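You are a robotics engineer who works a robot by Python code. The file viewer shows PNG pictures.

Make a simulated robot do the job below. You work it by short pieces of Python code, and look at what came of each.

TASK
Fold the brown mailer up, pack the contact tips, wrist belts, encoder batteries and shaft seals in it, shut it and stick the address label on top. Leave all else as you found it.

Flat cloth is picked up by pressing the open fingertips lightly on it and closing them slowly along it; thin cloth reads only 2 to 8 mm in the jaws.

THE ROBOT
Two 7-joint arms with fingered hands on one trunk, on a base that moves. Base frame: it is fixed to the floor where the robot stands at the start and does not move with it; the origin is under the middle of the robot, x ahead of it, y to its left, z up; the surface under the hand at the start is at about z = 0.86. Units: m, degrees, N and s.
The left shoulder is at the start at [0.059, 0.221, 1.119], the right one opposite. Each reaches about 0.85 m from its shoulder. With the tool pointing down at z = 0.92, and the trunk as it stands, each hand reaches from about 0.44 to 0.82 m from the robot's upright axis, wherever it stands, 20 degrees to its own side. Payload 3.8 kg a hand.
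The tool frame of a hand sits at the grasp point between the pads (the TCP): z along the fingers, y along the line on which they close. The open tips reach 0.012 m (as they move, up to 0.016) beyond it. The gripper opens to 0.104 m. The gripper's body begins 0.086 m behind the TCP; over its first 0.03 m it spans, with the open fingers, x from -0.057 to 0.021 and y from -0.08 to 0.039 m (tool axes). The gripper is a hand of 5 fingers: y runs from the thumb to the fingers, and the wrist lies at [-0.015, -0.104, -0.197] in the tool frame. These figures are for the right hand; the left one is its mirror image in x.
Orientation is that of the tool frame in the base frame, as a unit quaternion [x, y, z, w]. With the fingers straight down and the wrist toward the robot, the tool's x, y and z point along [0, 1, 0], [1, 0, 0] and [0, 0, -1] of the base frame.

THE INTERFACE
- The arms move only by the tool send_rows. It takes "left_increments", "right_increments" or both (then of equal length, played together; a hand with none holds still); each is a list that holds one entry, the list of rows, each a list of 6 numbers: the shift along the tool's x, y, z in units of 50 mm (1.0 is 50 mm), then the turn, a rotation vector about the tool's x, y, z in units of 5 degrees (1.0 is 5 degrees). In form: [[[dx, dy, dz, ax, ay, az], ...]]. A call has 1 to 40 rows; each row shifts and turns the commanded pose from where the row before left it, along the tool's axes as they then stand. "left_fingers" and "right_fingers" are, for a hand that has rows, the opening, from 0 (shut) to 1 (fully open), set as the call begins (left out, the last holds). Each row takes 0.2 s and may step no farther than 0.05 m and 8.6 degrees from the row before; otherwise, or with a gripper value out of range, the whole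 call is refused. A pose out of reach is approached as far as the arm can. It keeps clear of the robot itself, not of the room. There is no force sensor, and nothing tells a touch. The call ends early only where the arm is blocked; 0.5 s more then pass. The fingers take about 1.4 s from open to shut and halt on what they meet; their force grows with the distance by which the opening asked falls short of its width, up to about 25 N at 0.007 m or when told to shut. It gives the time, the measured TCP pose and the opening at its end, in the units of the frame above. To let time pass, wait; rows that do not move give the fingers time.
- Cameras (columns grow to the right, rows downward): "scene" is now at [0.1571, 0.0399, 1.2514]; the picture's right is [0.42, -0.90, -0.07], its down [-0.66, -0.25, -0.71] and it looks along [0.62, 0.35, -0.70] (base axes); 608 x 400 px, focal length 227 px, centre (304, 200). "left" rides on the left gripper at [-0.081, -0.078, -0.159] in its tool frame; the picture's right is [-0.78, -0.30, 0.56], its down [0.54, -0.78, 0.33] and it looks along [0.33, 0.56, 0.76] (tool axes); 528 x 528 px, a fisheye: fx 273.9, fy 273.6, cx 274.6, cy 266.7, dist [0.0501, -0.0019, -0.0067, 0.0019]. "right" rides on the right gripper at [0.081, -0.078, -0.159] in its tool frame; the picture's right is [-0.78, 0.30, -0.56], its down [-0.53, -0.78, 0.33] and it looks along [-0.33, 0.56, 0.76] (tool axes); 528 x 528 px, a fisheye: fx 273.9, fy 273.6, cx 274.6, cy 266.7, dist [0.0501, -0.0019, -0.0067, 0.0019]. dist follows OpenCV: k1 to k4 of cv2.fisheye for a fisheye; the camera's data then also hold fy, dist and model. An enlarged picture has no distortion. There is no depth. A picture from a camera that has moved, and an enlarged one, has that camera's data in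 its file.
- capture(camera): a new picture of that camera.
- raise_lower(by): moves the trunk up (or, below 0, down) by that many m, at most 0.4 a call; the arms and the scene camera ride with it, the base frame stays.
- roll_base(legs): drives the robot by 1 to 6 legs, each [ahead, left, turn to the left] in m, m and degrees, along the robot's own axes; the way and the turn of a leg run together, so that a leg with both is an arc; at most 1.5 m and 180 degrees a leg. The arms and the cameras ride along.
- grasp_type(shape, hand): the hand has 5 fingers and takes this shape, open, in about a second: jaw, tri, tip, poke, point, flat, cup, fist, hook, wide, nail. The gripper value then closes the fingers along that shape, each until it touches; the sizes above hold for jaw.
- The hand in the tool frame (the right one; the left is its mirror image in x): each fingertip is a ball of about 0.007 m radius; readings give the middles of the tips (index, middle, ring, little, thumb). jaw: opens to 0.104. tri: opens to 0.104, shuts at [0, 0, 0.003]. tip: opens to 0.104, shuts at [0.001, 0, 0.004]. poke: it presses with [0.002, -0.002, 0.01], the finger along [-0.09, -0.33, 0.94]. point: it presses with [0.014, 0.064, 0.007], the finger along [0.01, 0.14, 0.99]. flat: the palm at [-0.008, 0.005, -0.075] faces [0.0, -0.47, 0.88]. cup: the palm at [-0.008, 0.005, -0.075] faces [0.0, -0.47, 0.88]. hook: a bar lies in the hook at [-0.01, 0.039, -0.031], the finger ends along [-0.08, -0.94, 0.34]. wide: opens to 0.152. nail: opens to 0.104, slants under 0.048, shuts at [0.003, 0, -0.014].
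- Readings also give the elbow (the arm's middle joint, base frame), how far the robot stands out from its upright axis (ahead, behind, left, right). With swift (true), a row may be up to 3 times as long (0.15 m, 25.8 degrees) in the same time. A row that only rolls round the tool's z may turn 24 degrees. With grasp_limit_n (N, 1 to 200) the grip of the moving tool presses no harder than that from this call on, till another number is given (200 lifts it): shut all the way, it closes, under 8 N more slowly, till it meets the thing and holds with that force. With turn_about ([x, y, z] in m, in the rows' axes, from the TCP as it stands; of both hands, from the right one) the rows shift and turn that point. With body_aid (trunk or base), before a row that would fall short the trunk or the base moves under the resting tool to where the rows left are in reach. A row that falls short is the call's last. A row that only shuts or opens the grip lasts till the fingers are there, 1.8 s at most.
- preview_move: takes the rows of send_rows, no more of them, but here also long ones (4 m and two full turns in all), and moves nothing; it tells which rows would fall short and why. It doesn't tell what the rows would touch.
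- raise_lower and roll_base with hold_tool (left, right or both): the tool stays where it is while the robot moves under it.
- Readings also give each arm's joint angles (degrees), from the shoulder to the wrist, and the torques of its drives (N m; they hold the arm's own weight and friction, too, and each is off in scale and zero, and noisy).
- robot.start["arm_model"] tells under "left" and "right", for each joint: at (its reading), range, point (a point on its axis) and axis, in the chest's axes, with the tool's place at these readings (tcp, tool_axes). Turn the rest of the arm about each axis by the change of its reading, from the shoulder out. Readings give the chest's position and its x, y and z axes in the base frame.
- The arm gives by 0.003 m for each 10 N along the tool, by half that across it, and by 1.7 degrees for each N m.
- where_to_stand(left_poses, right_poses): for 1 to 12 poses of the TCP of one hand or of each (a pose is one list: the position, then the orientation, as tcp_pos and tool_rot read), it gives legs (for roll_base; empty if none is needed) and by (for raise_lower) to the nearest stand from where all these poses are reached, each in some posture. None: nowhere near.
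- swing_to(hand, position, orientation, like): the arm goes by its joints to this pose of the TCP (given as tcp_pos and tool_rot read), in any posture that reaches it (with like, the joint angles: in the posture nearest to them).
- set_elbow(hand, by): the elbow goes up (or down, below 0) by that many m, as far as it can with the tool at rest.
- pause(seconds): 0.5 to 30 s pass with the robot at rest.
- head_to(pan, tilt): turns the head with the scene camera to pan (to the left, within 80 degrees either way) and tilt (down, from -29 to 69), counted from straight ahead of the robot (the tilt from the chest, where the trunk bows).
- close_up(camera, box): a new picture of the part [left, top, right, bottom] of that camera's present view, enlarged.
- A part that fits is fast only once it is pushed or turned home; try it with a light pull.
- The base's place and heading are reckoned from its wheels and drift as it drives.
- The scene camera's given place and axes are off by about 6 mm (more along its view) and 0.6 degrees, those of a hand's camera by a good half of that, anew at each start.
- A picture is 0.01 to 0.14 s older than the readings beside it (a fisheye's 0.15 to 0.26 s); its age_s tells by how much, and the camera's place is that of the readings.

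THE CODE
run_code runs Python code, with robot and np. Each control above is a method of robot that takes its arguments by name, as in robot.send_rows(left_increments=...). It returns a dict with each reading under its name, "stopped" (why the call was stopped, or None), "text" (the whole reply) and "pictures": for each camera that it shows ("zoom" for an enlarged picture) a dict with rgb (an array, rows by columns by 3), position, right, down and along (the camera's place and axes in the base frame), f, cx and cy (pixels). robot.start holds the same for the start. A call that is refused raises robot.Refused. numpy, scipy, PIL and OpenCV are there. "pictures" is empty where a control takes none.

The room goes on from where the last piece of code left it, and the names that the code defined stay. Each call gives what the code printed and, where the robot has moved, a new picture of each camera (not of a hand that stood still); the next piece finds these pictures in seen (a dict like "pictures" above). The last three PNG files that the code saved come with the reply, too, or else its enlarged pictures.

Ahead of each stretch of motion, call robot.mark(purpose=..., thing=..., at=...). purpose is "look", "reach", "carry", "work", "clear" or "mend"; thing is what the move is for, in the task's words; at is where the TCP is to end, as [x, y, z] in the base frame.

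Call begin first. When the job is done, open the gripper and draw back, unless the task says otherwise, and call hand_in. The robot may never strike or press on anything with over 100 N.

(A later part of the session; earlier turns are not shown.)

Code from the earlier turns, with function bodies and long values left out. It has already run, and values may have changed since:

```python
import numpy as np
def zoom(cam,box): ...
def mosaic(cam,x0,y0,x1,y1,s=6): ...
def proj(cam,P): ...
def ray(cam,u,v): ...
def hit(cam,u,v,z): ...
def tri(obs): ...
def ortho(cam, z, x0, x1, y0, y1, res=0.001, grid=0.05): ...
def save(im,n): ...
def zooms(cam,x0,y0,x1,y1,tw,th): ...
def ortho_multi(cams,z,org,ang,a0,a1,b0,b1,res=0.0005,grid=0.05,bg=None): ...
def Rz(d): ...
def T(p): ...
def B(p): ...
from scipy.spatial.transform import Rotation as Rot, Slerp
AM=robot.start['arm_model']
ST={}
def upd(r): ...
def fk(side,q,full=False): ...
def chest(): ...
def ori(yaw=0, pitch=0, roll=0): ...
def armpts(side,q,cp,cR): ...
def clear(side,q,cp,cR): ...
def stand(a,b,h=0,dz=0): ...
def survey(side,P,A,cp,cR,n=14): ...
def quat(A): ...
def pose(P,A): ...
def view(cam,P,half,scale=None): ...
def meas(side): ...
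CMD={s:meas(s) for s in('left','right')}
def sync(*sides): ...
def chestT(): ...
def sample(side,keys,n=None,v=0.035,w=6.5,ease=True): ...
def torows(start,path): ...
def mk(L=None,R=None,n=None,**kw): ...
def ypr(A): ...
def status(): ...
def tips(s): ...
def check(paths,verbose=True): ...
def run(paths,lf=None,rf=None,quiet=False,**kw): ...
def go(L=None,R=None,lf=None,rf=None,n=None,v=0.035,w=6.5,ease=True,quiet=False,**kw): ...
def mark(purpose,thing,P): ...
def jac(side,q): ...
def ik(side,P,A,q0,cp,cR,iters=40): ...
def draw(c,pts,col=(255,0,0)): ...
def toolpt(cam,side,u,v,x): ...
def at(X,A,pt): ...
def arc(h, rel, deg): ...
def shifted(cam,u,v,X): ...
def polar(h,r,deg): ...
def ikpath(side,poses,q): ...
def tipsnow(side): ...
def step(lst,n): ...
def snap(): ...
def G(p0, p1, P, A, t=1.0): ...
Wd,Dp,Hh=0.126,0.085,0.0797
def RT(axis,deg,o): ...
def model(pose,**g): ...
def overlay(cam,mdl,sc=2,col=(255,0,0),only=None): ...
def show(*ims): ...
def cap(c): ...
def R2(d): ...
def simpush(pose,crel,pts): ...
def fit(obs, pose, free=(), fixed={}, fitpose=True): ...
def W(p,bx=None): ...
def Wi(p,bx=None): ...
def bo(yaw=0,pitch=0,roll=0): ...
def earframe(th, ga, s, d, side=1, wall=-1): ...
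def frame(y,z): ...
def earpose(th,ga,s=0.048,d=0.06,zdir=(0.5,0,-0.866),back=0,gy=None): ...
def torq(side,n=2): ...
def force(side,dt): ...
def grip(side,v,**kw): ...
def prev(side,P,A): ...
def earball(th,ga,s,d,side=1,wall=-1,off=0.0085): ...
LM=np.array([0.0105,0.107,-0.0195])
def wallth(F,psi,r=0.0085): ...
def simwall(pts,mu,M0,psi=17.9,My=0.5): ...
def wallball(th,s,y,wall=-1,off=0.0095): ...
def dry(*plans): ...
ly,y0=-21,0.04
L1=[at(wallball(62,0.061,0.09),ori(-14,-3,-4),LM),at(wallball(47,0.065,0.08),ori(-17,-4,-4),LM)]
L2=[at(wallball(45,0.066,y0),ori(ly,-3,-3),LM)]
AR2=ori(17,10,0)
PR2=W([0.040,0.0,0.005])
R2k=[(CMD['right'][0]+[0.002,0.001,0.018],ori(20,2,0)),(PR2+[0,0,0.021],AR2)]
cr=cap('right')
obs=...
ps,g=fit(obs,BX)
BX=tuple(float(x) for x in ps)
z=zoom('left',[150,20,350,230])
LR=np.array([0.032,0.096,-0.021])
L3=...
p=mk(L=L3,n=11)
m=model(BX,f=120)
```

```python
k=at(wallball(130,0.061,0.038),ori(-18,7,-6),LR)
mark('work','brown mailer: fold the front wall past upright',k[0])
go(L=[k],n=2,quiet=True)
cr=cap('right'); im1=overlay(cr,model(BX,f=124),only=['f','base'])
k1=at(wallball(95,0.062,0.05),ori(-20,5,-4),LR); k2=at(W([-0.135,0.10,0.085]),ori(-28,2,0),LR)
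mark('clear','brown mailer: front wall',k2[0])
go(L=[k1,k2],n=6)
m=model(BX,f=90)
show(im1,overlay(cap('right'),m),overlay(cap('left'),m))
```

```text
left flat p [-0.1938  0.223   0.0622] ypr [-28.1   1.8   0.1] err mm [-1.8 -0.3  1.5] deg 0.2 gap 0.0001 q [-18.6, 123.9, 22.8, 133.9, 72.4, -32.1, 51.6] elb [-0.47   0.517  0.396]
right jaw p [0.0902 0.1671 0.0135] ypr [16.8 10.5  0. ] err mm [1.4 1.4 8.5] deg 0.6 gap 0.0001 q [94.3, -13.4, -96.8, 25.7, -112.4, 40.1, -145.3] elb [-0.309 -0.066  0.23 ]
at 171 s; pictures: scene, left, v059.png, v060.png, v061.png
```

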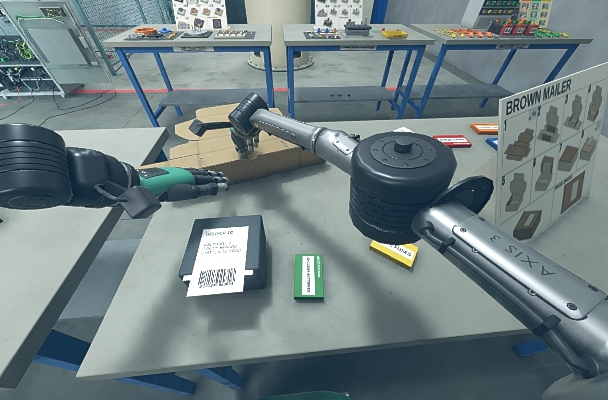

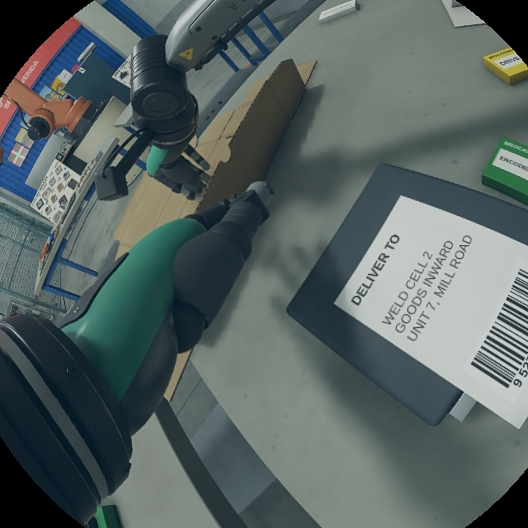

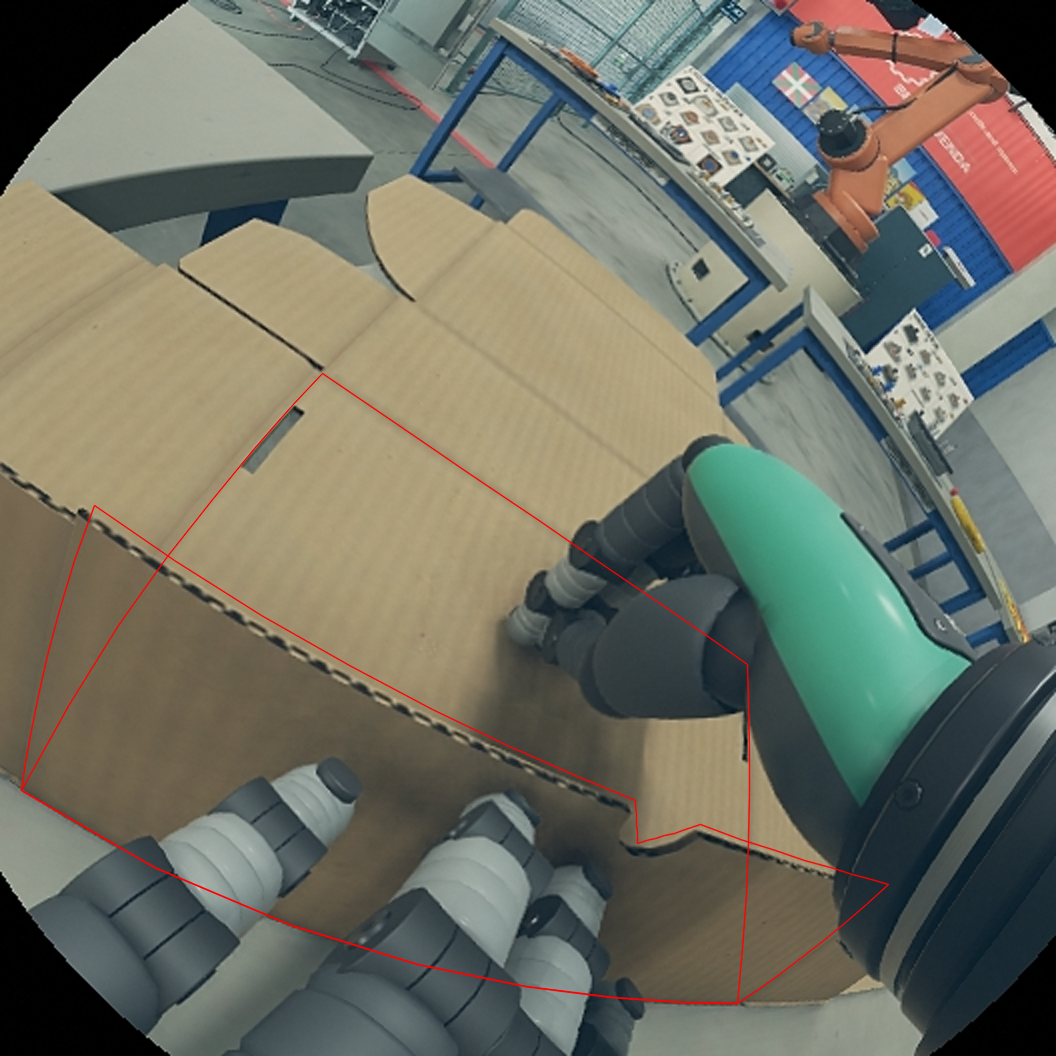

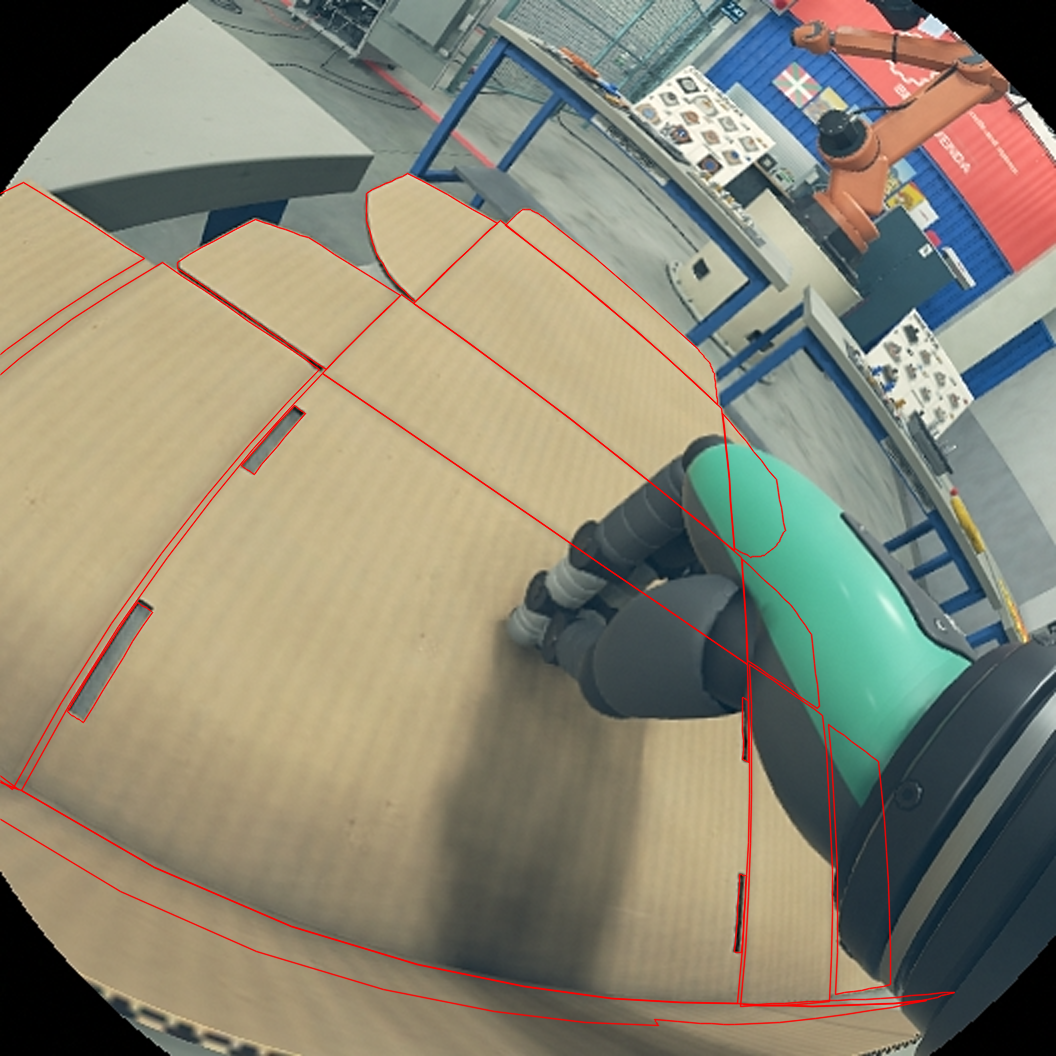

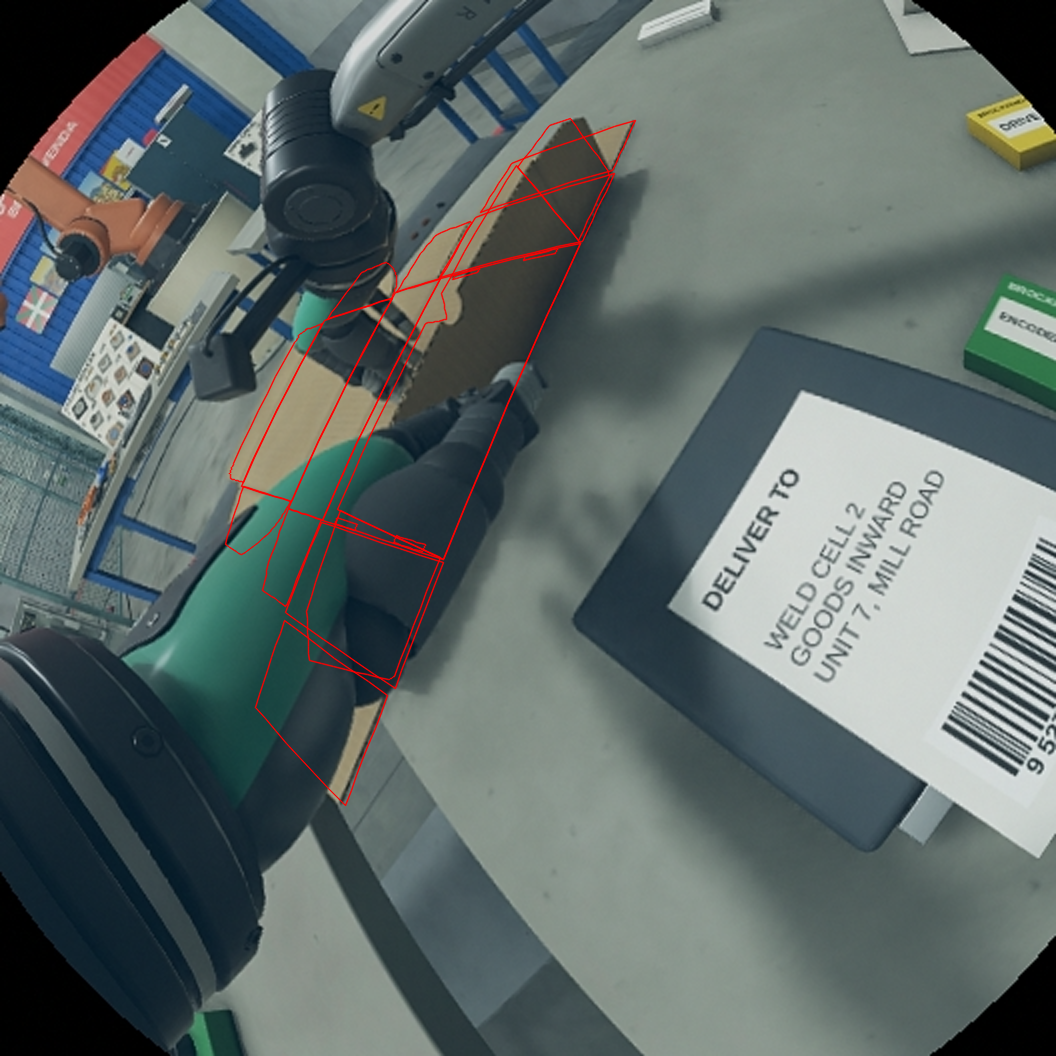

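```python
cl=cap('left'); cr=cap('right')
z=zoom('left',[180,40,330,190])
ims=[overlay(z,model(BX,f=82),sc=2,only=['f','efR','base']),overlay(cr,model(BX,f=82),only=['f','efR','efL','base'])]
show(*ims)
```

```text
at 171 s; pictures: v062.png, v063.png
```

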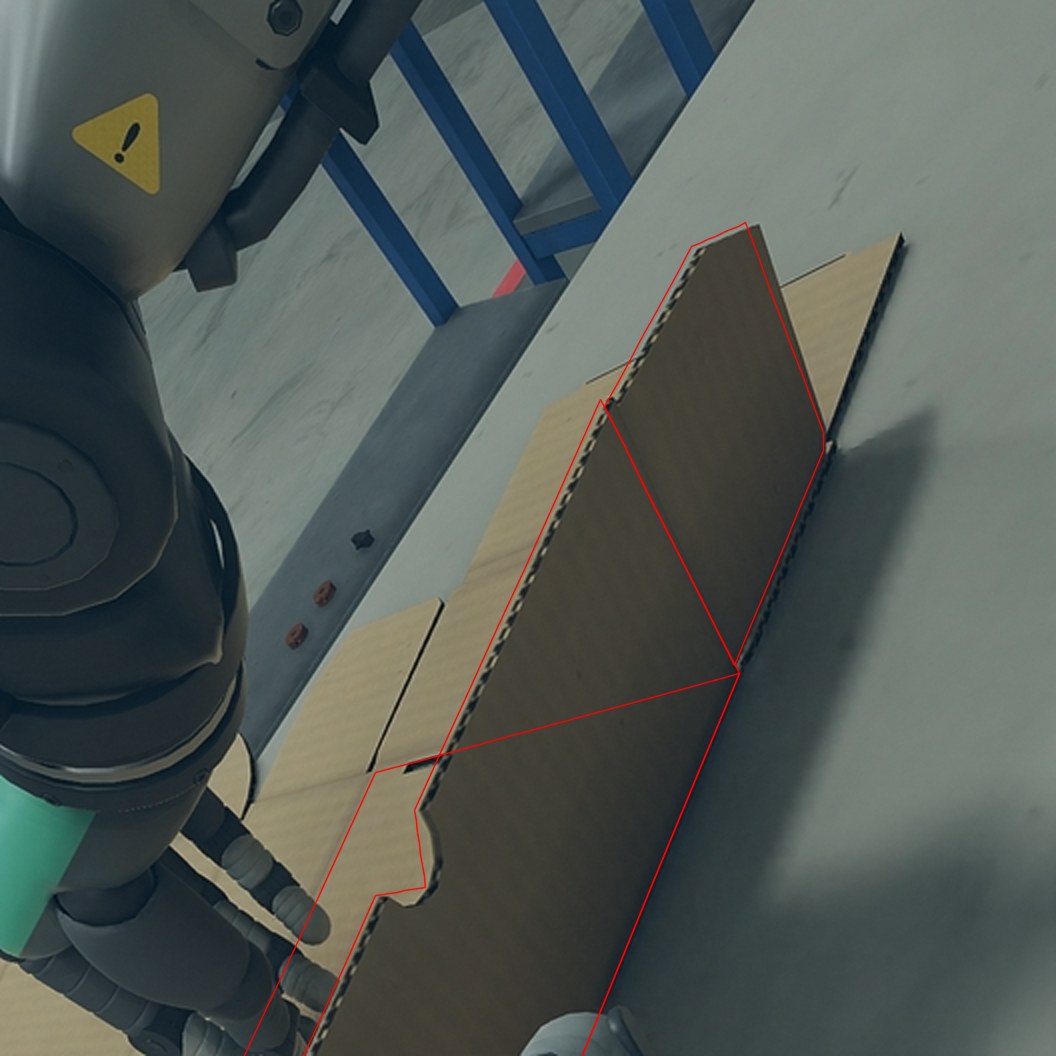

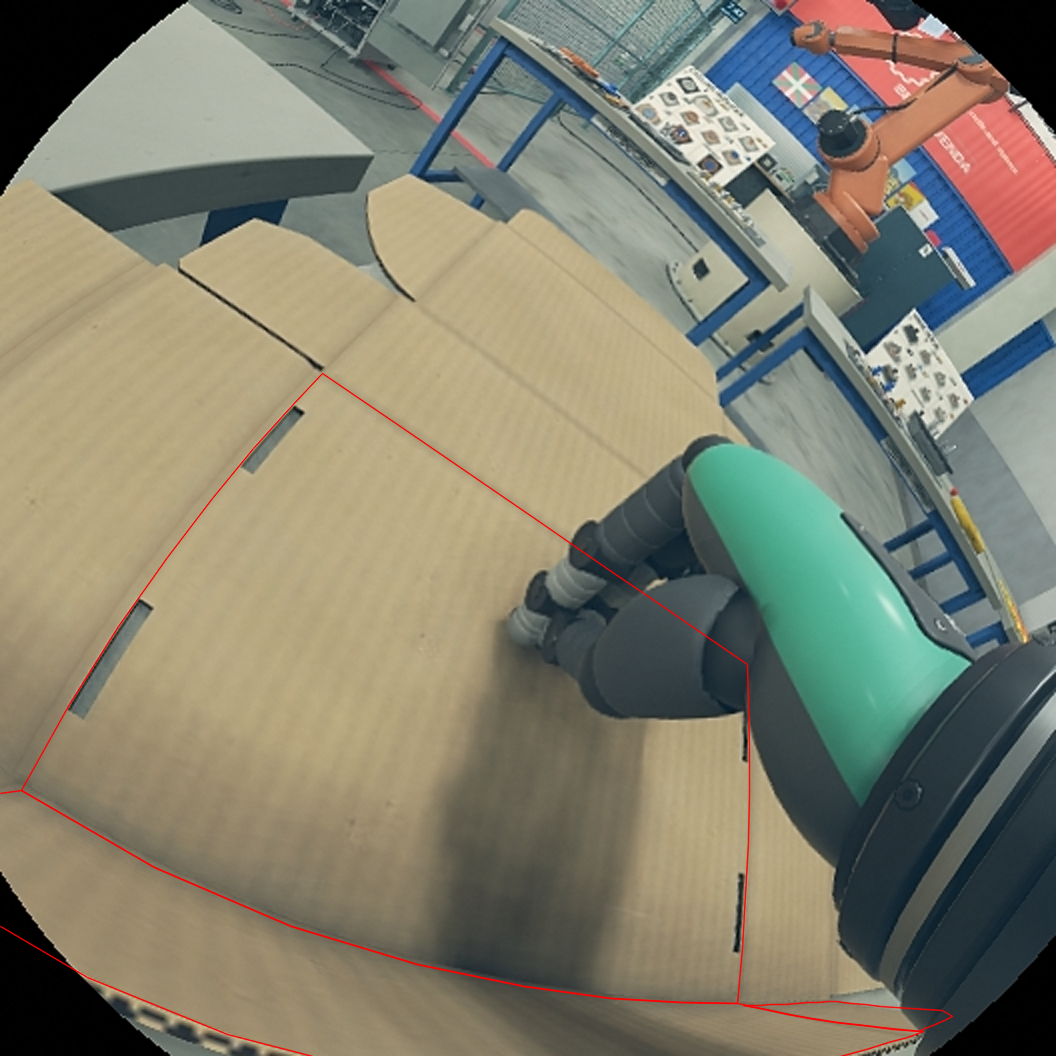

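```python
L3=[at(wallball(t,s,y),ori(ly,pt,-5),LR) for t,s,y,pt,ly in((88,0.064,0.055,2,-19),(112,0.063,0.046,1,-15),(128,0.063,0.04,0,-14),(139,0.063,0.037,-1,-14))]
p=mk(L=L3,n=9); check(p)
mark('work','brown mailer: fold the front wall past upright',L3[-1][0])
run(p)
print(np.round([Wi(x) for x in tips('left')],3))
show(overlay(cap('right'),model(BX,f=132),only=['f','base']))
```

```text
left rows 9 board,zmin,err,aerr [0.351 0.067 0.    0.003] q end [-46. 142.  43. 109.  75. -35.  67.]
arm-arm -0.004
['every row is in reach', 'left fingertips at the last pose, as now bent (base frame): [[0.61, 0.328, 0.915], [0.618, 0.35, 0.91], [0.607, 0.372, 0.914], [0.581, 0.391, 0.924], [0.578, 0.296, 0.944]]']
left flat p [-0.0909  0.1646  0.0349] ypr [-13.6  -0.3  -4.9] err mm [-2.3  0.1  1.4] deg 0.8 gap 0.0001 q [-46.9, 140.8, 45.0, 109.5, 72.9, -36.4, 68.5] elb [-0.372  0.451  0.371]
right jaw p [0.0898 0.1668 0.0135] ypr [16.9 10.3 -0.1] err mm [1.  1.2 8.5] deg 0.4 gap 0.0001 q [93.8, -14.0, -96.7, 24.3, -112.1, 39.7, -146.3] elb [-0.313 -0.062  0.231]
[[-0.069  0.002  0.058]
 [-0.049  0.015  0.052]
 [-0.044  0.039  0.054]
 [-0.051  0.07   0.066]
 [-0.115 -0.001  0.085]]
at 173 s; pictures: scene, left, v064.png
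```

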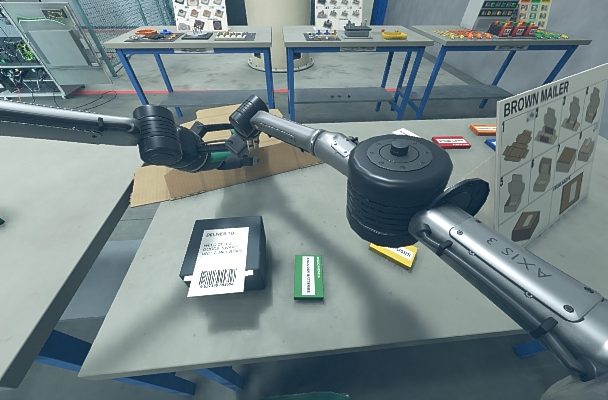

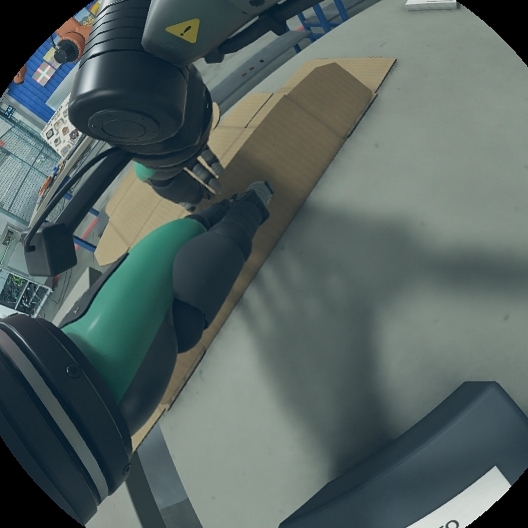

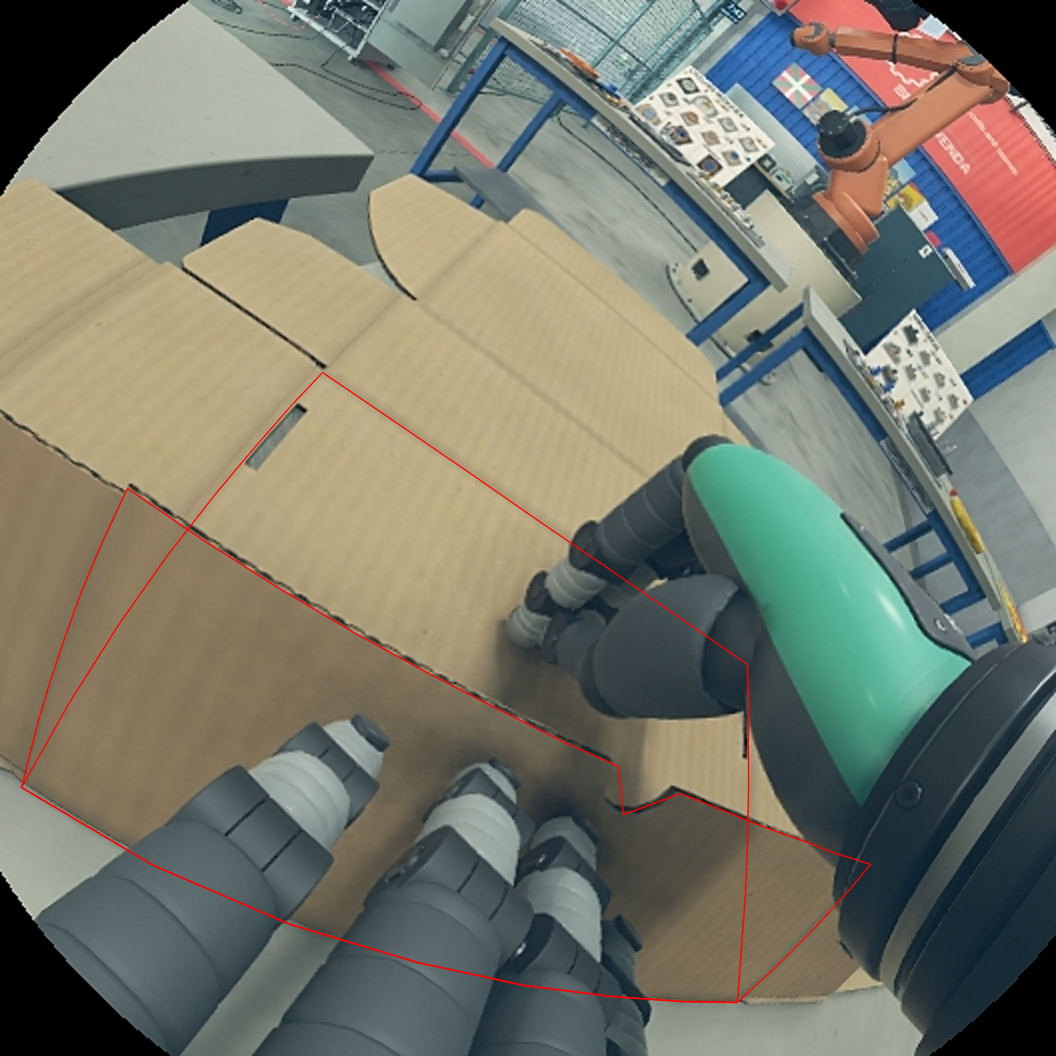

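```python
def chain(pose,tilt=0,f=89,b=0,lid=0):
    # frames (origin, e_s, inner normal) in world for floor tilt about the front crease
    def rot(t): t=np.radians(t); return np.array([np.cos(t),0,np.sin(t)]),np.array([-np.sin(t),0,np.cos(t)])
    O=np.array([-Dp,0,0.0015]); e,n=rot(tilt); out={'floor':(O,e,n)}
    ef,nf=rot(tilt+180-f); out['f']=(O,ef,-nf)
    O2=O+2*Dp*e; eb,nb=rot(tilt+b); out['b']=(O2,eb,nb)
    O3=O2+0.0815*eb; el,nl=rot(tilt+b+lid); out['lid']=(O3,el,nl)
    Rw=Rz(pose[2]); return {k:(Rw@o+[pose[0],pose[1],0],Rw@e_,Rw@n_,Rw@np.array([0,1.,0])) for k,(o,e_,n_) in out.items()}
PT=np.array([0,0,0.003])
def Rfront(pose,tilt=0,f=89,y=0.035,s=0.063,dp=0,dz=0,back=0):
    O,e,n,ey=chain(pose,tilt,f)['f']
    A=ori(pose[2],tilt+90-f+dp,0); return at(O+s*e+y*ey+[0,0,dz],A,PT+[0,0,back])
def Lflap(pose,tilt=0,b=0,lid=0,s=0.062,y=0.136,sk=0,back=0,dz=0,dx=0):
    O,e,n,ey=chain(pose,tilt,89,b,lid)['lid']
    z=-ey*np.cos(np.radians(sk))+e*np.sin(np.radians(sk))
    return at(O+s*e+y*ey+[0,0,dz]+Rz(pose[2])@[dx,0,0],frame(-n,z),PT+[0,0,back])
cp,cR=chestT()
def iks(side,poses,q=None):
    q=np.array(ST[side+'_joint angles']) if q is None else q
    for P,A in poses:
        q,e,ea=ik(side,P,A,q,cp,cR,iters=150); print(side,np.round(P,3),np.round(ypr(A)),'q',np.round(q),'err',round(e,4),round(ea,2),'clr',np.round(clear(side,q,cp,cR)[:2],3))
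    return q
print({s:[j['range'] for j in AM[s]['joints']] if 'joints' in AM[s] else AM[s].keys() for s in AM})
BXt=(-0.03,0.125,25)
iks('right',[Rfront(BX,back=0.04),Rfront(BX),Rfront(BXt),Rfront(BXt,10,80),Rfront(BXt,20,80),Rfront(BXt,5,105),Rfront(BXt,0,108)])
iks('left',[Lflap(BXt,20,back=0.09),Lflap(BXt,20),Lflap(BXt,5,25,12),Lflap(BXt,0,60,15),Lflap(BXt,0,95,17),Lflap(BXt,0,115,20),Lflap(BXt,0,132,22)])
```

```text
{'left': dict_keys(['at', 'range', 'point', 'axis', 'slides', 'tcp', 'tool_axes']), 'right': dict_keys(['at', 'range', 'point', 'axis', 'slides', 'tcp', 'tool_axes'])}
right [-0.028  0.159  0.107] [17.  1.  0.] q [ 108.    7.  -95.   71. -110.   64. -127.] err 0.0 0.0 clr [0.1   0.142]
right [-0.027  0.159  0.067] [17.  1.  0.] q [ 105.    6.  -98.   71. -113.   61. -124.] err 0.0 0.0 clr [0.093 0.102]
right [-0.123  0.12   0.067] [25.  1.  0.] q [ 108.   23.  -99.  102. -117.   62. -117.] err 0.0 0.0 clr [0.078 0.102]
right [-0.142  0.111  0.064] [25. 20.  0.] q [ 104.   32. -103.  121. -150.   61.  -96.] err 0.0 0.01 clr [0.079 0.09 ]
right [-0.152  0.107  0.059] [25. 30.  0.] q [ 137.   13. -136.  126. -163.   56.  -48.] err 0.0006 2.13 clr [0.177 0.079]
right [-0.111  0.126  0.066] [ 25. -10.   0.] q [ 136.    3. -131.   88.  -68.   40. -132.] err 0.0 0.01 clr [0.192 0.102]
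right [-0.103  0.129  0.064] [ 25. -18.   0.] q [ 129.    1. -127.   75.  -61.   52. -144.] err 0.0 0.0 clr [0.171 0.098]
left [0.063 0.421 0.109] [115. -90. -20.] q [-65. 125.  55.  53. 163. -52.  76.] err 0.0288 5.04 clr [0.63 0.1 ]
left [0.101 0.34  0.109] [115. -90. -20.] q [-65. 134.  55.  54. 163. -44.  82.] err 0.0388 5.53 clr [0.63  0.109]
left [0.093 0.336 0.099] [115. -90. -42.] q [-65. 127.  56.  68. 163. -24.  63.] err 0.0373 5.14 clr [0.63  0.093]
left [0.04  0.311 0.132] [115. -90. -75.] q [-65. 118.  49.  88.  76.  19. 123.] err 0.0 0.0 clr [0.63  0.075]
left [-0.039  0.274  0.14 ] [-65.  90. -68.] q [-65. 114.  41. 102.  95.  49.  68.] err 0.0 0.0 clr [0.585 0.037]
left [-0.083  0.254  0.119] [-65.  90. -45.] q [-65. 123.  28. 100.  93.  74.  50.] err 0.0 0.0 clr [ 0.569 -0.015]
left [-0.112  0.24   0.089] [-65.  90. -26.] q [-65. 146.   8.  94. 104. 105.  37.] err 0.0028 0.21 clr [ 0.564 -0.058]
at 173 s; pictures: none, as the robot has not moved
```

```python
def Lflap(pose,tilt=0,b=0,lid=0,s=0.062,y=0.136,sk=0,up=0,back=0,dz=0,dx=0):
    # up: hand comes from the outer side of the lid by this angle (deg); <0 from the inner side
    O,e,n,ey=chain(pose,tilt,89,b,lid)['lid']
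    z=-ey*np.cos(np.radians(sk))+e*np.sin(np.radians(sk)); u=np.radians(up)
    z2=z*np.cos(u)+n*np.sin(u); y2=-n*np.cos(u)+z*np.sin(u)
    return at(O+s*e+y*ey+[0,0,dz]+Rz(pose[2])@[dx,0,0],frame(y2,z2),PT+[0,0,back])
def follow(side,poses,q,cp_=None,cR_=None):
    cp_=cp if cp_ is None else cp_; cR_=cR if cR_ is None else cR_
    worst=0; qs=[]; zm=9
    for (P0_,A0_),(P1,A1) in zip([poses[0]]+poses[:-1],poses):
        sl=Slerp([0,1],Rot.from_matrix([A0_,A1]))
        for t in(0.34,0.67,1):
            q,e,ea=ik(side,P0_*(1-t)+P1*t,sl(t).as_matrix(),q,cp_,cR_); worst=max(worst,e+ea*0.002); zm=min(zm,clear(side,q,cp_,cR_)[1])
        qs.append(np.round(q).astype(int).tolist())
    return round(worst,4),round(zm,3),qs
for BXt in((-0.03,0.125,25),(-0.07,0.125,10)):
  for sk in(0,20):
    seq=[Lflap(BXt,22,back=0.08,sk=sk),Lflap(BXt,22,sk=sk),Lflap(BXt,5,30,12,sk=sk),Lflap(BXt,0,60,15,sk=sk),Lflap(BXt,0,95,17,sk=sk,up=8),Lflap(BXt,0,115,20,sk=sk,up=18),Lflap(BXt,0,132,22,sk=sk,up=27)]
    res=survey('left',*seq[1],cp,cR,n=24); print(BXt,sk,len(res))
    seenq=[]
    for q,d,zm,el in res:
        if any(np.abs(q-s_).max()<35 for s_ in seenq): continue
        seenq.append(q); w,z_,qs=follow('left',seq,q); print('  ',w,z_,qs[1],qs[3],qs[-1],np.round(el,2))
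```

```text
(-0.03, 0.125, 25) 0 12
   0.0782 -0.075 [75, 6, 42, 47, -161, 92, -102] [50, -12, 43, 88, -141, 77, -145] [61, 72, -74, 96, -158, -45, -103] [-0.31  0.32  0.16]
   0.0698 -0.079 [70, 34, -24, 47, -95, 71, -86] [35, 41, -11, 88, -95, 33, -118] [57, 72, -69, 96, -160, -45, -101] [-0.35  0.43  0.16]
   0.3449 -0.08 [89, -3, 78, 47, 162, 92, -117] [97, -22, 101, 85, 163, 89, -171] [24, 57, -22, 96, 162, -44, -75] [-0.3   0.29  0.21]
   0.0754 -0.075 [114, 40, -139, 47, 8, 49, -113] [72, 66, -74, 88, -9, 7, -171] [61, 72, -73, 96, -158, -45, -103] [-0.35  0.45  0.3 ]
   0.0001 -0.057 [75, 40, -44, 47, 103, -64, 93] [43, 55, -31, 88, 102, -20, 61] [18, 28, 6, 96, 119, -61, -50] [-0.36  0.45  0.18]
   0.0001 -0.02 [98, 46, -98, 47, 148, -52, 82] [66, 65, -65, 88, 150, -8, 27] [18, 42, -5, 96, 137, -52, -59] [-0.36  0.47  0.25]
   0.068 -0.075 [85, 45, -69, 47, -57, 57, -90] [56, 62, -51, 88, -55, 12, -132] [55, 71, -67, 96, -162, -45, -100] [-0.36  0.47  0.22]
(-0.03, 0.125, 25) 20 12
   0.1753 -0.068 [61, -6, 41, 73, -158, 83, -87] [44, -15, 43, 86, -122, 64, -146] [32, -10, 34, 89, -95, 105, -171] [-0.34  0.26  0.11]
   0.1728 -0.071 [51, 35, -13, 73, -109, 56, -60] [28, 24, 1, 86, -83, 27, -134] [31, -8, 32, 90, -93, 103, -171] [-0.4   0.44  0.1 ]
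   0.3108 0.017 [89, -19, 86, 73, 163, 84, -114] [106, -21, 121, 88, 163, 88, -171] [84, -22, 93, 93, 163, 114, -171] [-0.31  0.21  0.21]
   0.175 -0.07 [116, 53, -130, 73, -2, 18, -100] [33, 44, -22, 86, -31, 11, -166] [31, -9, 32, 89, -94, 103, -171] [-0.39  0.5   0.3 ]
   0.0001 -0.073 [50, 20, 6, 73, 55, -67, 114] [30, 12, 13, 86, 83, -38, 46] [36, 12, 17, 72, 111, -95, -52] [-0.38  0.38  0.07]
   0.0001 -0.069 [78, 57, -70, 73, 111, -30, 120] [30, 36, -12, 86, 118, -16, 37] [34, 20, 7, 72, 123, -88, -56] [-0.41  0.51  0.2 ]
(-0.07, 0.125, 10) 0 0
(-0.07, 0.125, 10) 20 14
   0.1669 -0.05 [71, -3, 47, 54, -160, 88, -99] [57, -14, 55, 72, -128, 81, -153] [44, -3, 40, 78, -87, 114, -171] [-0.32  0.28  0.15]
   0.1669 -0.05 [114, 39, -139, 54, 20, 40, -118] [46, 45, -35, 72, -22, 30, -169] [44, -3, 40, 78, -87, 114, -171] [-0.34  0.45  0.3 ]
   0.1669 -0.05 [63, 31, -19, 54, -95, 64, -80] [38, 21, 3, 72, -75, 47, -145] [44, -3, 40, 78, -87, 114, -171] [-0.36  0.42  0.13]
   0.3708 -0.176 [90, -11, 86, 54, 162, 88, -117] [101, -14, 119, 72, 163, 95, -171] [55, 29, 143, 3, 163, 111, -171] [-0.3   0.25  0.21]
   0.0001 -0.045 [63, 31, -20, 54, 86, -63, 100] [38, 22, 2, 72, 105, -47, 35] [48, 18, 8, 51, 118, -109, -56] [-0.36  0.42  0.13]
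   0.0001 -0.024 [89, 46, -84, 54, 141, -43, 89] [46, 45, -34, 72, 157, -30, 12] [50, 31, -19, 51, 144, -100, -64] [-0.36  0.47  0.22]
   0.1669 -0.039 [75, 43, -56, 54, -63, 50, -84] [41, 37, -19, 72, -46, 35, -156] [44, -3, 40, 78, -87, 114, -171] [-0.37  0.46  0.18]
at 173 s; pictures: none, as the robot has not moved
```

```python
t=robot.start['text']; i=t.find('trunk'); print(t[:1800])
BXt=(-0.03,0.125,25)
seq=[Lflap(BXt,22),Lflap(BXt,5,30,12),Lflap(BXt,0,60,15),Lflap(BXt,0,80,16,up=8),Lflap(BXt,0,95,17,up=15),Lflap(BXt,0,115,20,up=27),Lflap(BXt,0,132,22,up=35)]
q=np.array([98,46,-98,47,148,-52,82.])
for P,A in seq:
    q,e,ea=ik('left',P,A,q,cp,cR,iters=100); o,rd,pts=armpts('left',q,cp,cR); print(np.round(q),round(e,4),'elb',np.round(pts[3],2),'j5',np.round(pts[5],3),'j6',np.round(pts[6],3),'cam',np.round(o[-1],3),round(clear('left',q,cp,cR)[1],3))
```

```text
clock: 0.0
left_tcp_pos: [0.3547, 0.3954, 1.0588]
left_tool_rot: [0.707, 0.707, 0.0, 0.0]
left_finger_gap: 0.1038
left_shape: jaw
left_fingertips: [[-0.0056, 0.0578, 0.0026], [0.0105, 0.0588, 0.004], [0.0275, 0.06, -0.0004], [0.043, 0.0564, -0.0185], [0.0008, -0.0584, 0.002]]
left_joint angles: [8.9, 58.5, 49.4, 133.5, 76.2, -111.3, 18.7]
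left_joint torques: [4.1, 13.06, 3.62, 0.36, -0.35, 0.64, -0.03]
left_elbow: [0.074, 0.4809, 0.9844]
right_tcp_pos: [0.5869, 0.0362, 1.1168]
right_tool_rot: [0.707, 0.707, -0.001, 0.0]
right_finger_gap: 0.1037
right_shape: jaw
right_fingertips: [[0.0063, 0.0583, 0.003], [-0.0113, 0.0582, 0.0037], [-0.0275, 0.0591, 0.0], [-0.0424, 0.0571, -0.0191], [0.0002, -0.0587, 0.0021]]
right_joint angles: [111.8, 10.9, -72.4, 75.9, -117.0, 95.1, -120.1]
right_joint torques: [15.54, 0.1, 7.51, -1.19, -0.51, -0.33, -0.09]
right_elbow: [0.3426, -0.2494, 1.1878]
trunk travel left (down, up): [-0.2, 0.256]
robot x, y, heading: [-0.0004, -0.0029, 0.1]
stands out: [0.664, 0.316, 0.553, 0.322]
chest position: [0.0209, -0.0004, 1.1262]
chest axes: [[0.9851, 0.0, -0.1722], [0.0, 1.0, -0.0001], [0.1722, 0.0001, 0.9851]]
head pan, tilt: [25.5, 35.9]
[ 98.  46. -98.  47. 148. -52.  82.] 0.0 elb [-0.36  0.47  0.25] j5 [-0.034  0.494  0.21 ] j6 [-0.004  0.46   0.18 ] cam [0.072 0.501 0.222] 0.078
[ 90.  56. -92.  66. 147. -28.  61.] 0.0 elb [-0.4   0.51  0.23] j5 [-0.075  0.475  0.169] j6 [-0.035  0.445  0.146] cam [0.018 0.476 0.221] 0.059
[ 65.  65. -65.  88. 150.  -8.  28.] 0.0 elb [-0.45  0.53  0.19] j5 [-0.139  0.445  0.145] j6 [-0.091  0.419  0.136] cam [-0.077  0.432  0.23 ] 0.075
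[ 36.  57. -28.  91. 152. -20.  -5.] 0.0 elb [-0.48  0.52  0.12] j5 [-0.16   0.449  0.121] j6 [-0.116  0.417  0.123] cam [-0.133  0.416  0.218] 0.05
[ 29.  51. -18.  91. 150. -32. -23.] 0.0001 elb [-0.49  0.5   0.09] j5 [-0.167  0.454  0.108] j6 [-0.128  0.416  0.115] cam [-0.168  0.406  0.203] 0.022
[ 28.  49. -15.  91. 145. -47. -41.] 0.0 elb [-0.49  0.5   0.08] j5 [-0.169  0.46   0.107] j6 [-0.14   0.413  0.114] cam [-0.207  0.391  0.179] 0.015
[ 24.  50. -13.  95. 139. -51. -56.] 0.0 elb [-0.51  0.5   0.08] j5 [-0.181  0.452  0.109] j6 [-0.157  0.402  0.111] cam [-0.24   0.373  0.151] 0.014
at 173 s; pictures: none, as the robot has not moved
```

```python
def guard(paths,board=0.03,aa=0.0,zm=-1):
    cp,cR=chestT(); q={s:np.array(ST[s+'_joint angles']) for s in('left','right')}
    n=len(next(iter(paths.values()))); dm=9; bm=9; em=0; z_=9
    for i in range(n):
        for s in paths:
            q[s],e,ea=ik(s,paths[s][i][0],paths[s][i][1],q[s],cp,cR); d,z0,_=clear(s,q[s],cp,cR); bm=min(bm,d); em=max(em,e); z_=min(z_,z0)
        ol,rl,_=armpts('left',q['left'],cp,cR); orr,rr,_=armpts('right',q['right'],cp,cR)
        dm=min(dm,(np.linalg.norm(ol[:,None]-orr[None],axis=2)-rl[:,None]-rr[None]).min())
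    txt=''
    if n<=40: txt=robot.preview_move(**{s+'_increments':[torows(CMD[s],paths[s])] for s in paths})['text'].split('\n')[0]
    print('rows',n,'board',round(bm,3),'arm-arm',round(dm,3),'zmin',round(z_,3),'ikerr',round(em,4),txt[:330])
    assert bm>board and dm>aa and z_>zm and (n>40 or 'every row is in reach' in txt),'guard'
    return paths
Lk=[at(wallball(112,0.064,0.045),ori(-16,1,-5),LR),at(wallball(84,0.066,0.06),ori(-20,2,-5),LR)]
mark('clear','brown mailer: front wall',Lk[-1][0])
run(guard(mk(L=Lk,n=5),aa=-0.01),quiet=True)
Lk=[at(W([-0.14,0.13,0.11]),ori(-22,0,-10),LR),([-0.16,0.36,0.15],ori(-15,0,-30))]
Rk=[(CMD['right'][0]+[-0.005,0,0.04],ori(17,7,0)),(W([-0.02,0.01,0.115]),ori(17,2,0))]
mark('clear','brown mailer',Lk[-1][0])
run(guard(mk(L=Lk,R=Rk,n=8)),quiet=True)
upd(robot.grasp_type(shape='tri',hand='right')); upd(robot.grasp_type(shape='tri',hand='left')); status()
print(np.round(ST['right_fingertips'],3))
m=model(BX,f=89)
show(overlay(cap('scene'),m),overlay(cap('right'),m),overlay(cap('left'),m))
```

```text
rows 5 board 0.353 arm-arm 0.001 zmin 0.073 ikerr 0.0 every row is in reach
rows 8 board 0.133 arm-arm 0.064 zmin 0.049 ikerr 0.0001 every row is in reach
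left tri p [-0.1615  0.3593  0.1516] ypr [-15.1   0.1 -30.1] err mm [-1.5 -0.7  1.6] deg 0.1 gap 0.0995 q [-13.8, 90.2, 32.6, 108.2, 117.6, -58.6, 9.1] elb [-0.55   0.574  0.263]
right tri p [0.0434 0.1561 0.1151] ypr [16.9  2.  -0.3] err mm [-0.2  1.1  0.1] deg 0.3 gap 0.0982 q [106.4, -3.5, -92.4, 45.6, -106.0, 59.9, -142.8] elb [-0.299 -0.115  0.294]
[[ 0.009  0.056  0.004]
 [-0.008  0.059  0.005]
 [-0.025 -0.008 -0.056]
 [-0.036 -0.007 -0.062]
 [-0.    -0.059  0.002]]
at 179 s; pictures: scene, right, left, v065.png, v066.png, v067.png
```

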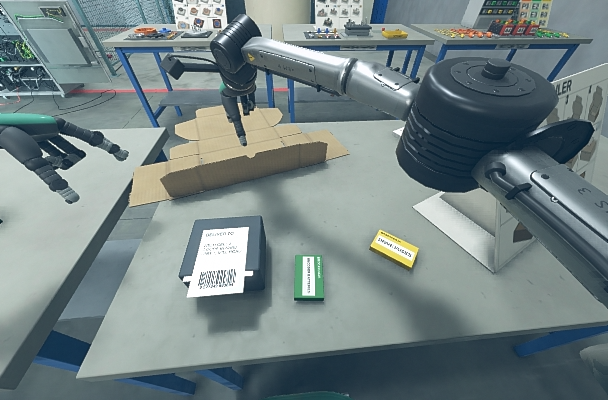

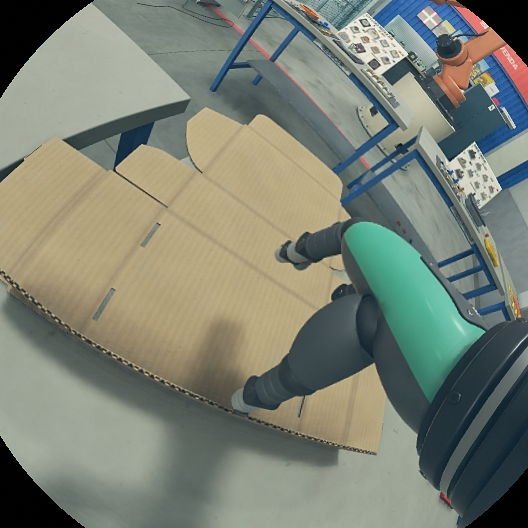

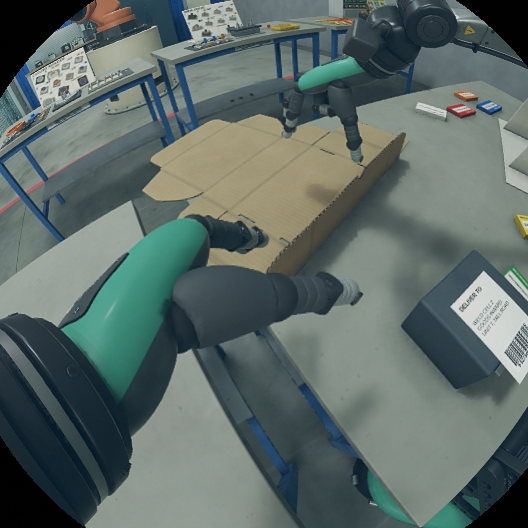

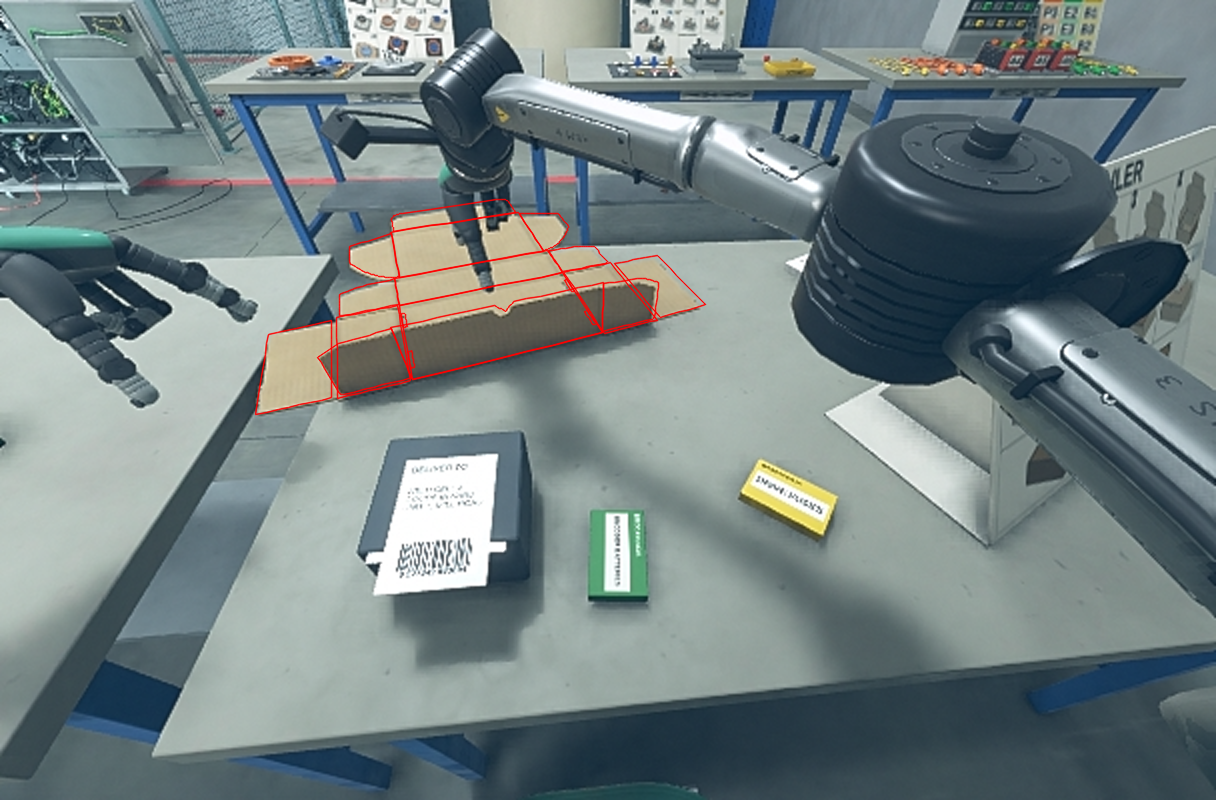

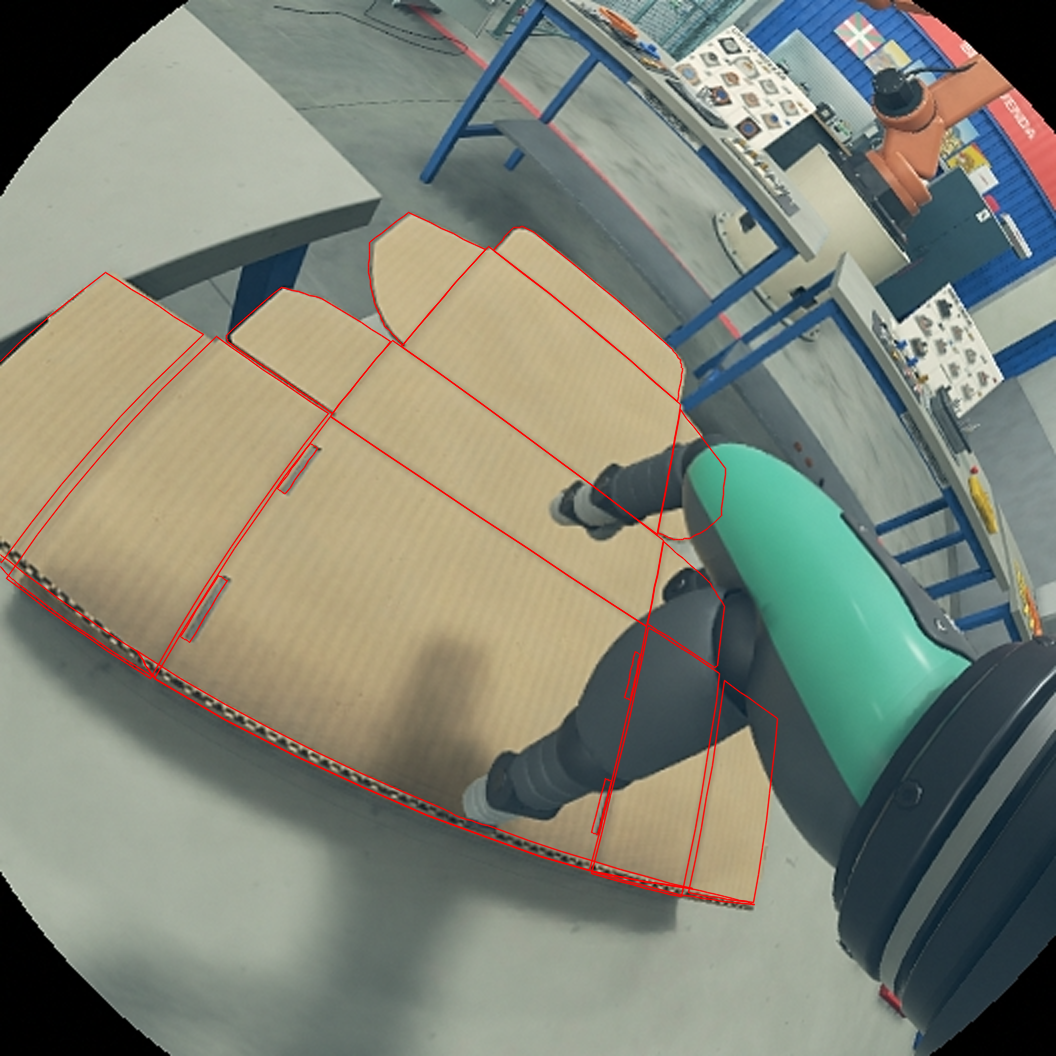

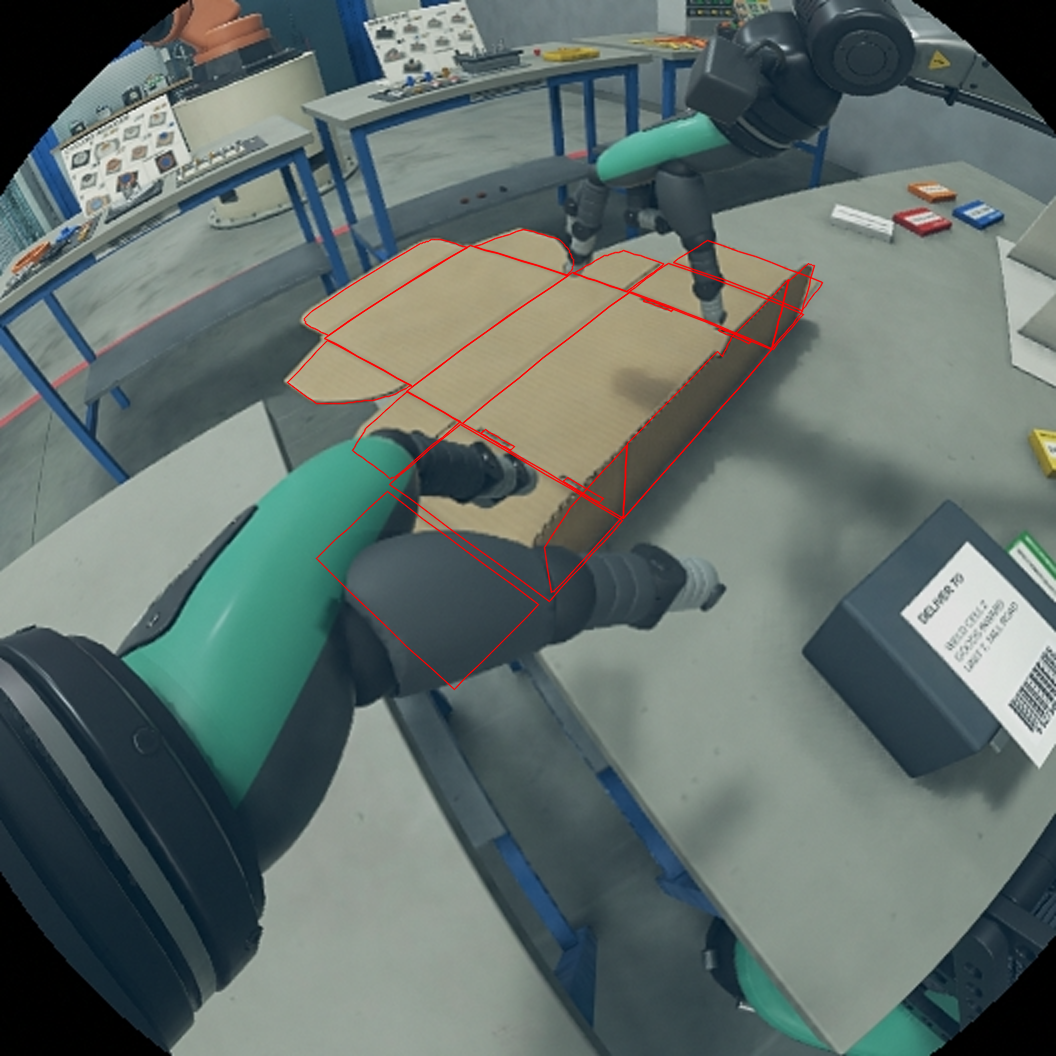

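```python
BXt=(-0.03,0.125,25)
Lw=Lflap(BXt,21,back=0.115); Lm=Lflap(BXt,0,70,15,back=0.17); Lm=(np.array([-0.05,0.43,0.16]),Lm[1])
print(np.round(Lw[0],3))
Rk=[Rfront(BX,f=88.5,back=0.052,dp=-2),Rfront(BX,f=88.5,dp=-3)]
p=mk(L=[Lm,Lw],R=Rk,w=8.0); check(p)
r=robot.preview_move(left_increments=[torows(CMD['left'],p['left'])]); print(r['text'])
```

```text
[0.051 0.443 0.114]
left rows 20 board,zmin,err,aerr [0.63  0.073 0.    0.012] q end [ 77.  52. -51.  44. 117. -70.  83.]
right rows 20 board,zmin,err,aerr [0.095 0.103 0.    0.011] q end [ 105.    6.  -96.   69. -111.   63. -127.]
arm-arm 0.161
['every row is in reach', 'left fingertips at the last pose, as now bent (base frame): [[0.557, 0.653, 0.923], [0.547, 0.64, 0.915], [0.481, 0.647, 0.973], [0.469, 0.641, 0.97], [0.531, 0.622, 1.027]]', 'right fingertips at the last pose, as now bent (base frame): [[0.611, 0.384, 0.923], [0.626, 0.373, 0.923], [0.586, 0.319, 0.983], [0.593, 0.31, 0.99], [0.529, 0.303, 0.927]]']
every row is in reach
left fingertips at the last pose, as now bent (base frame): [[0.557, 0.653, 0.923], [0.547, 0.64, 0.915], [0.481, 0.647, 0.973], [0.469, 0.641, 0.97], [0.531, 0.622, 1.027]]
at 179 s; pictures: scene
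```

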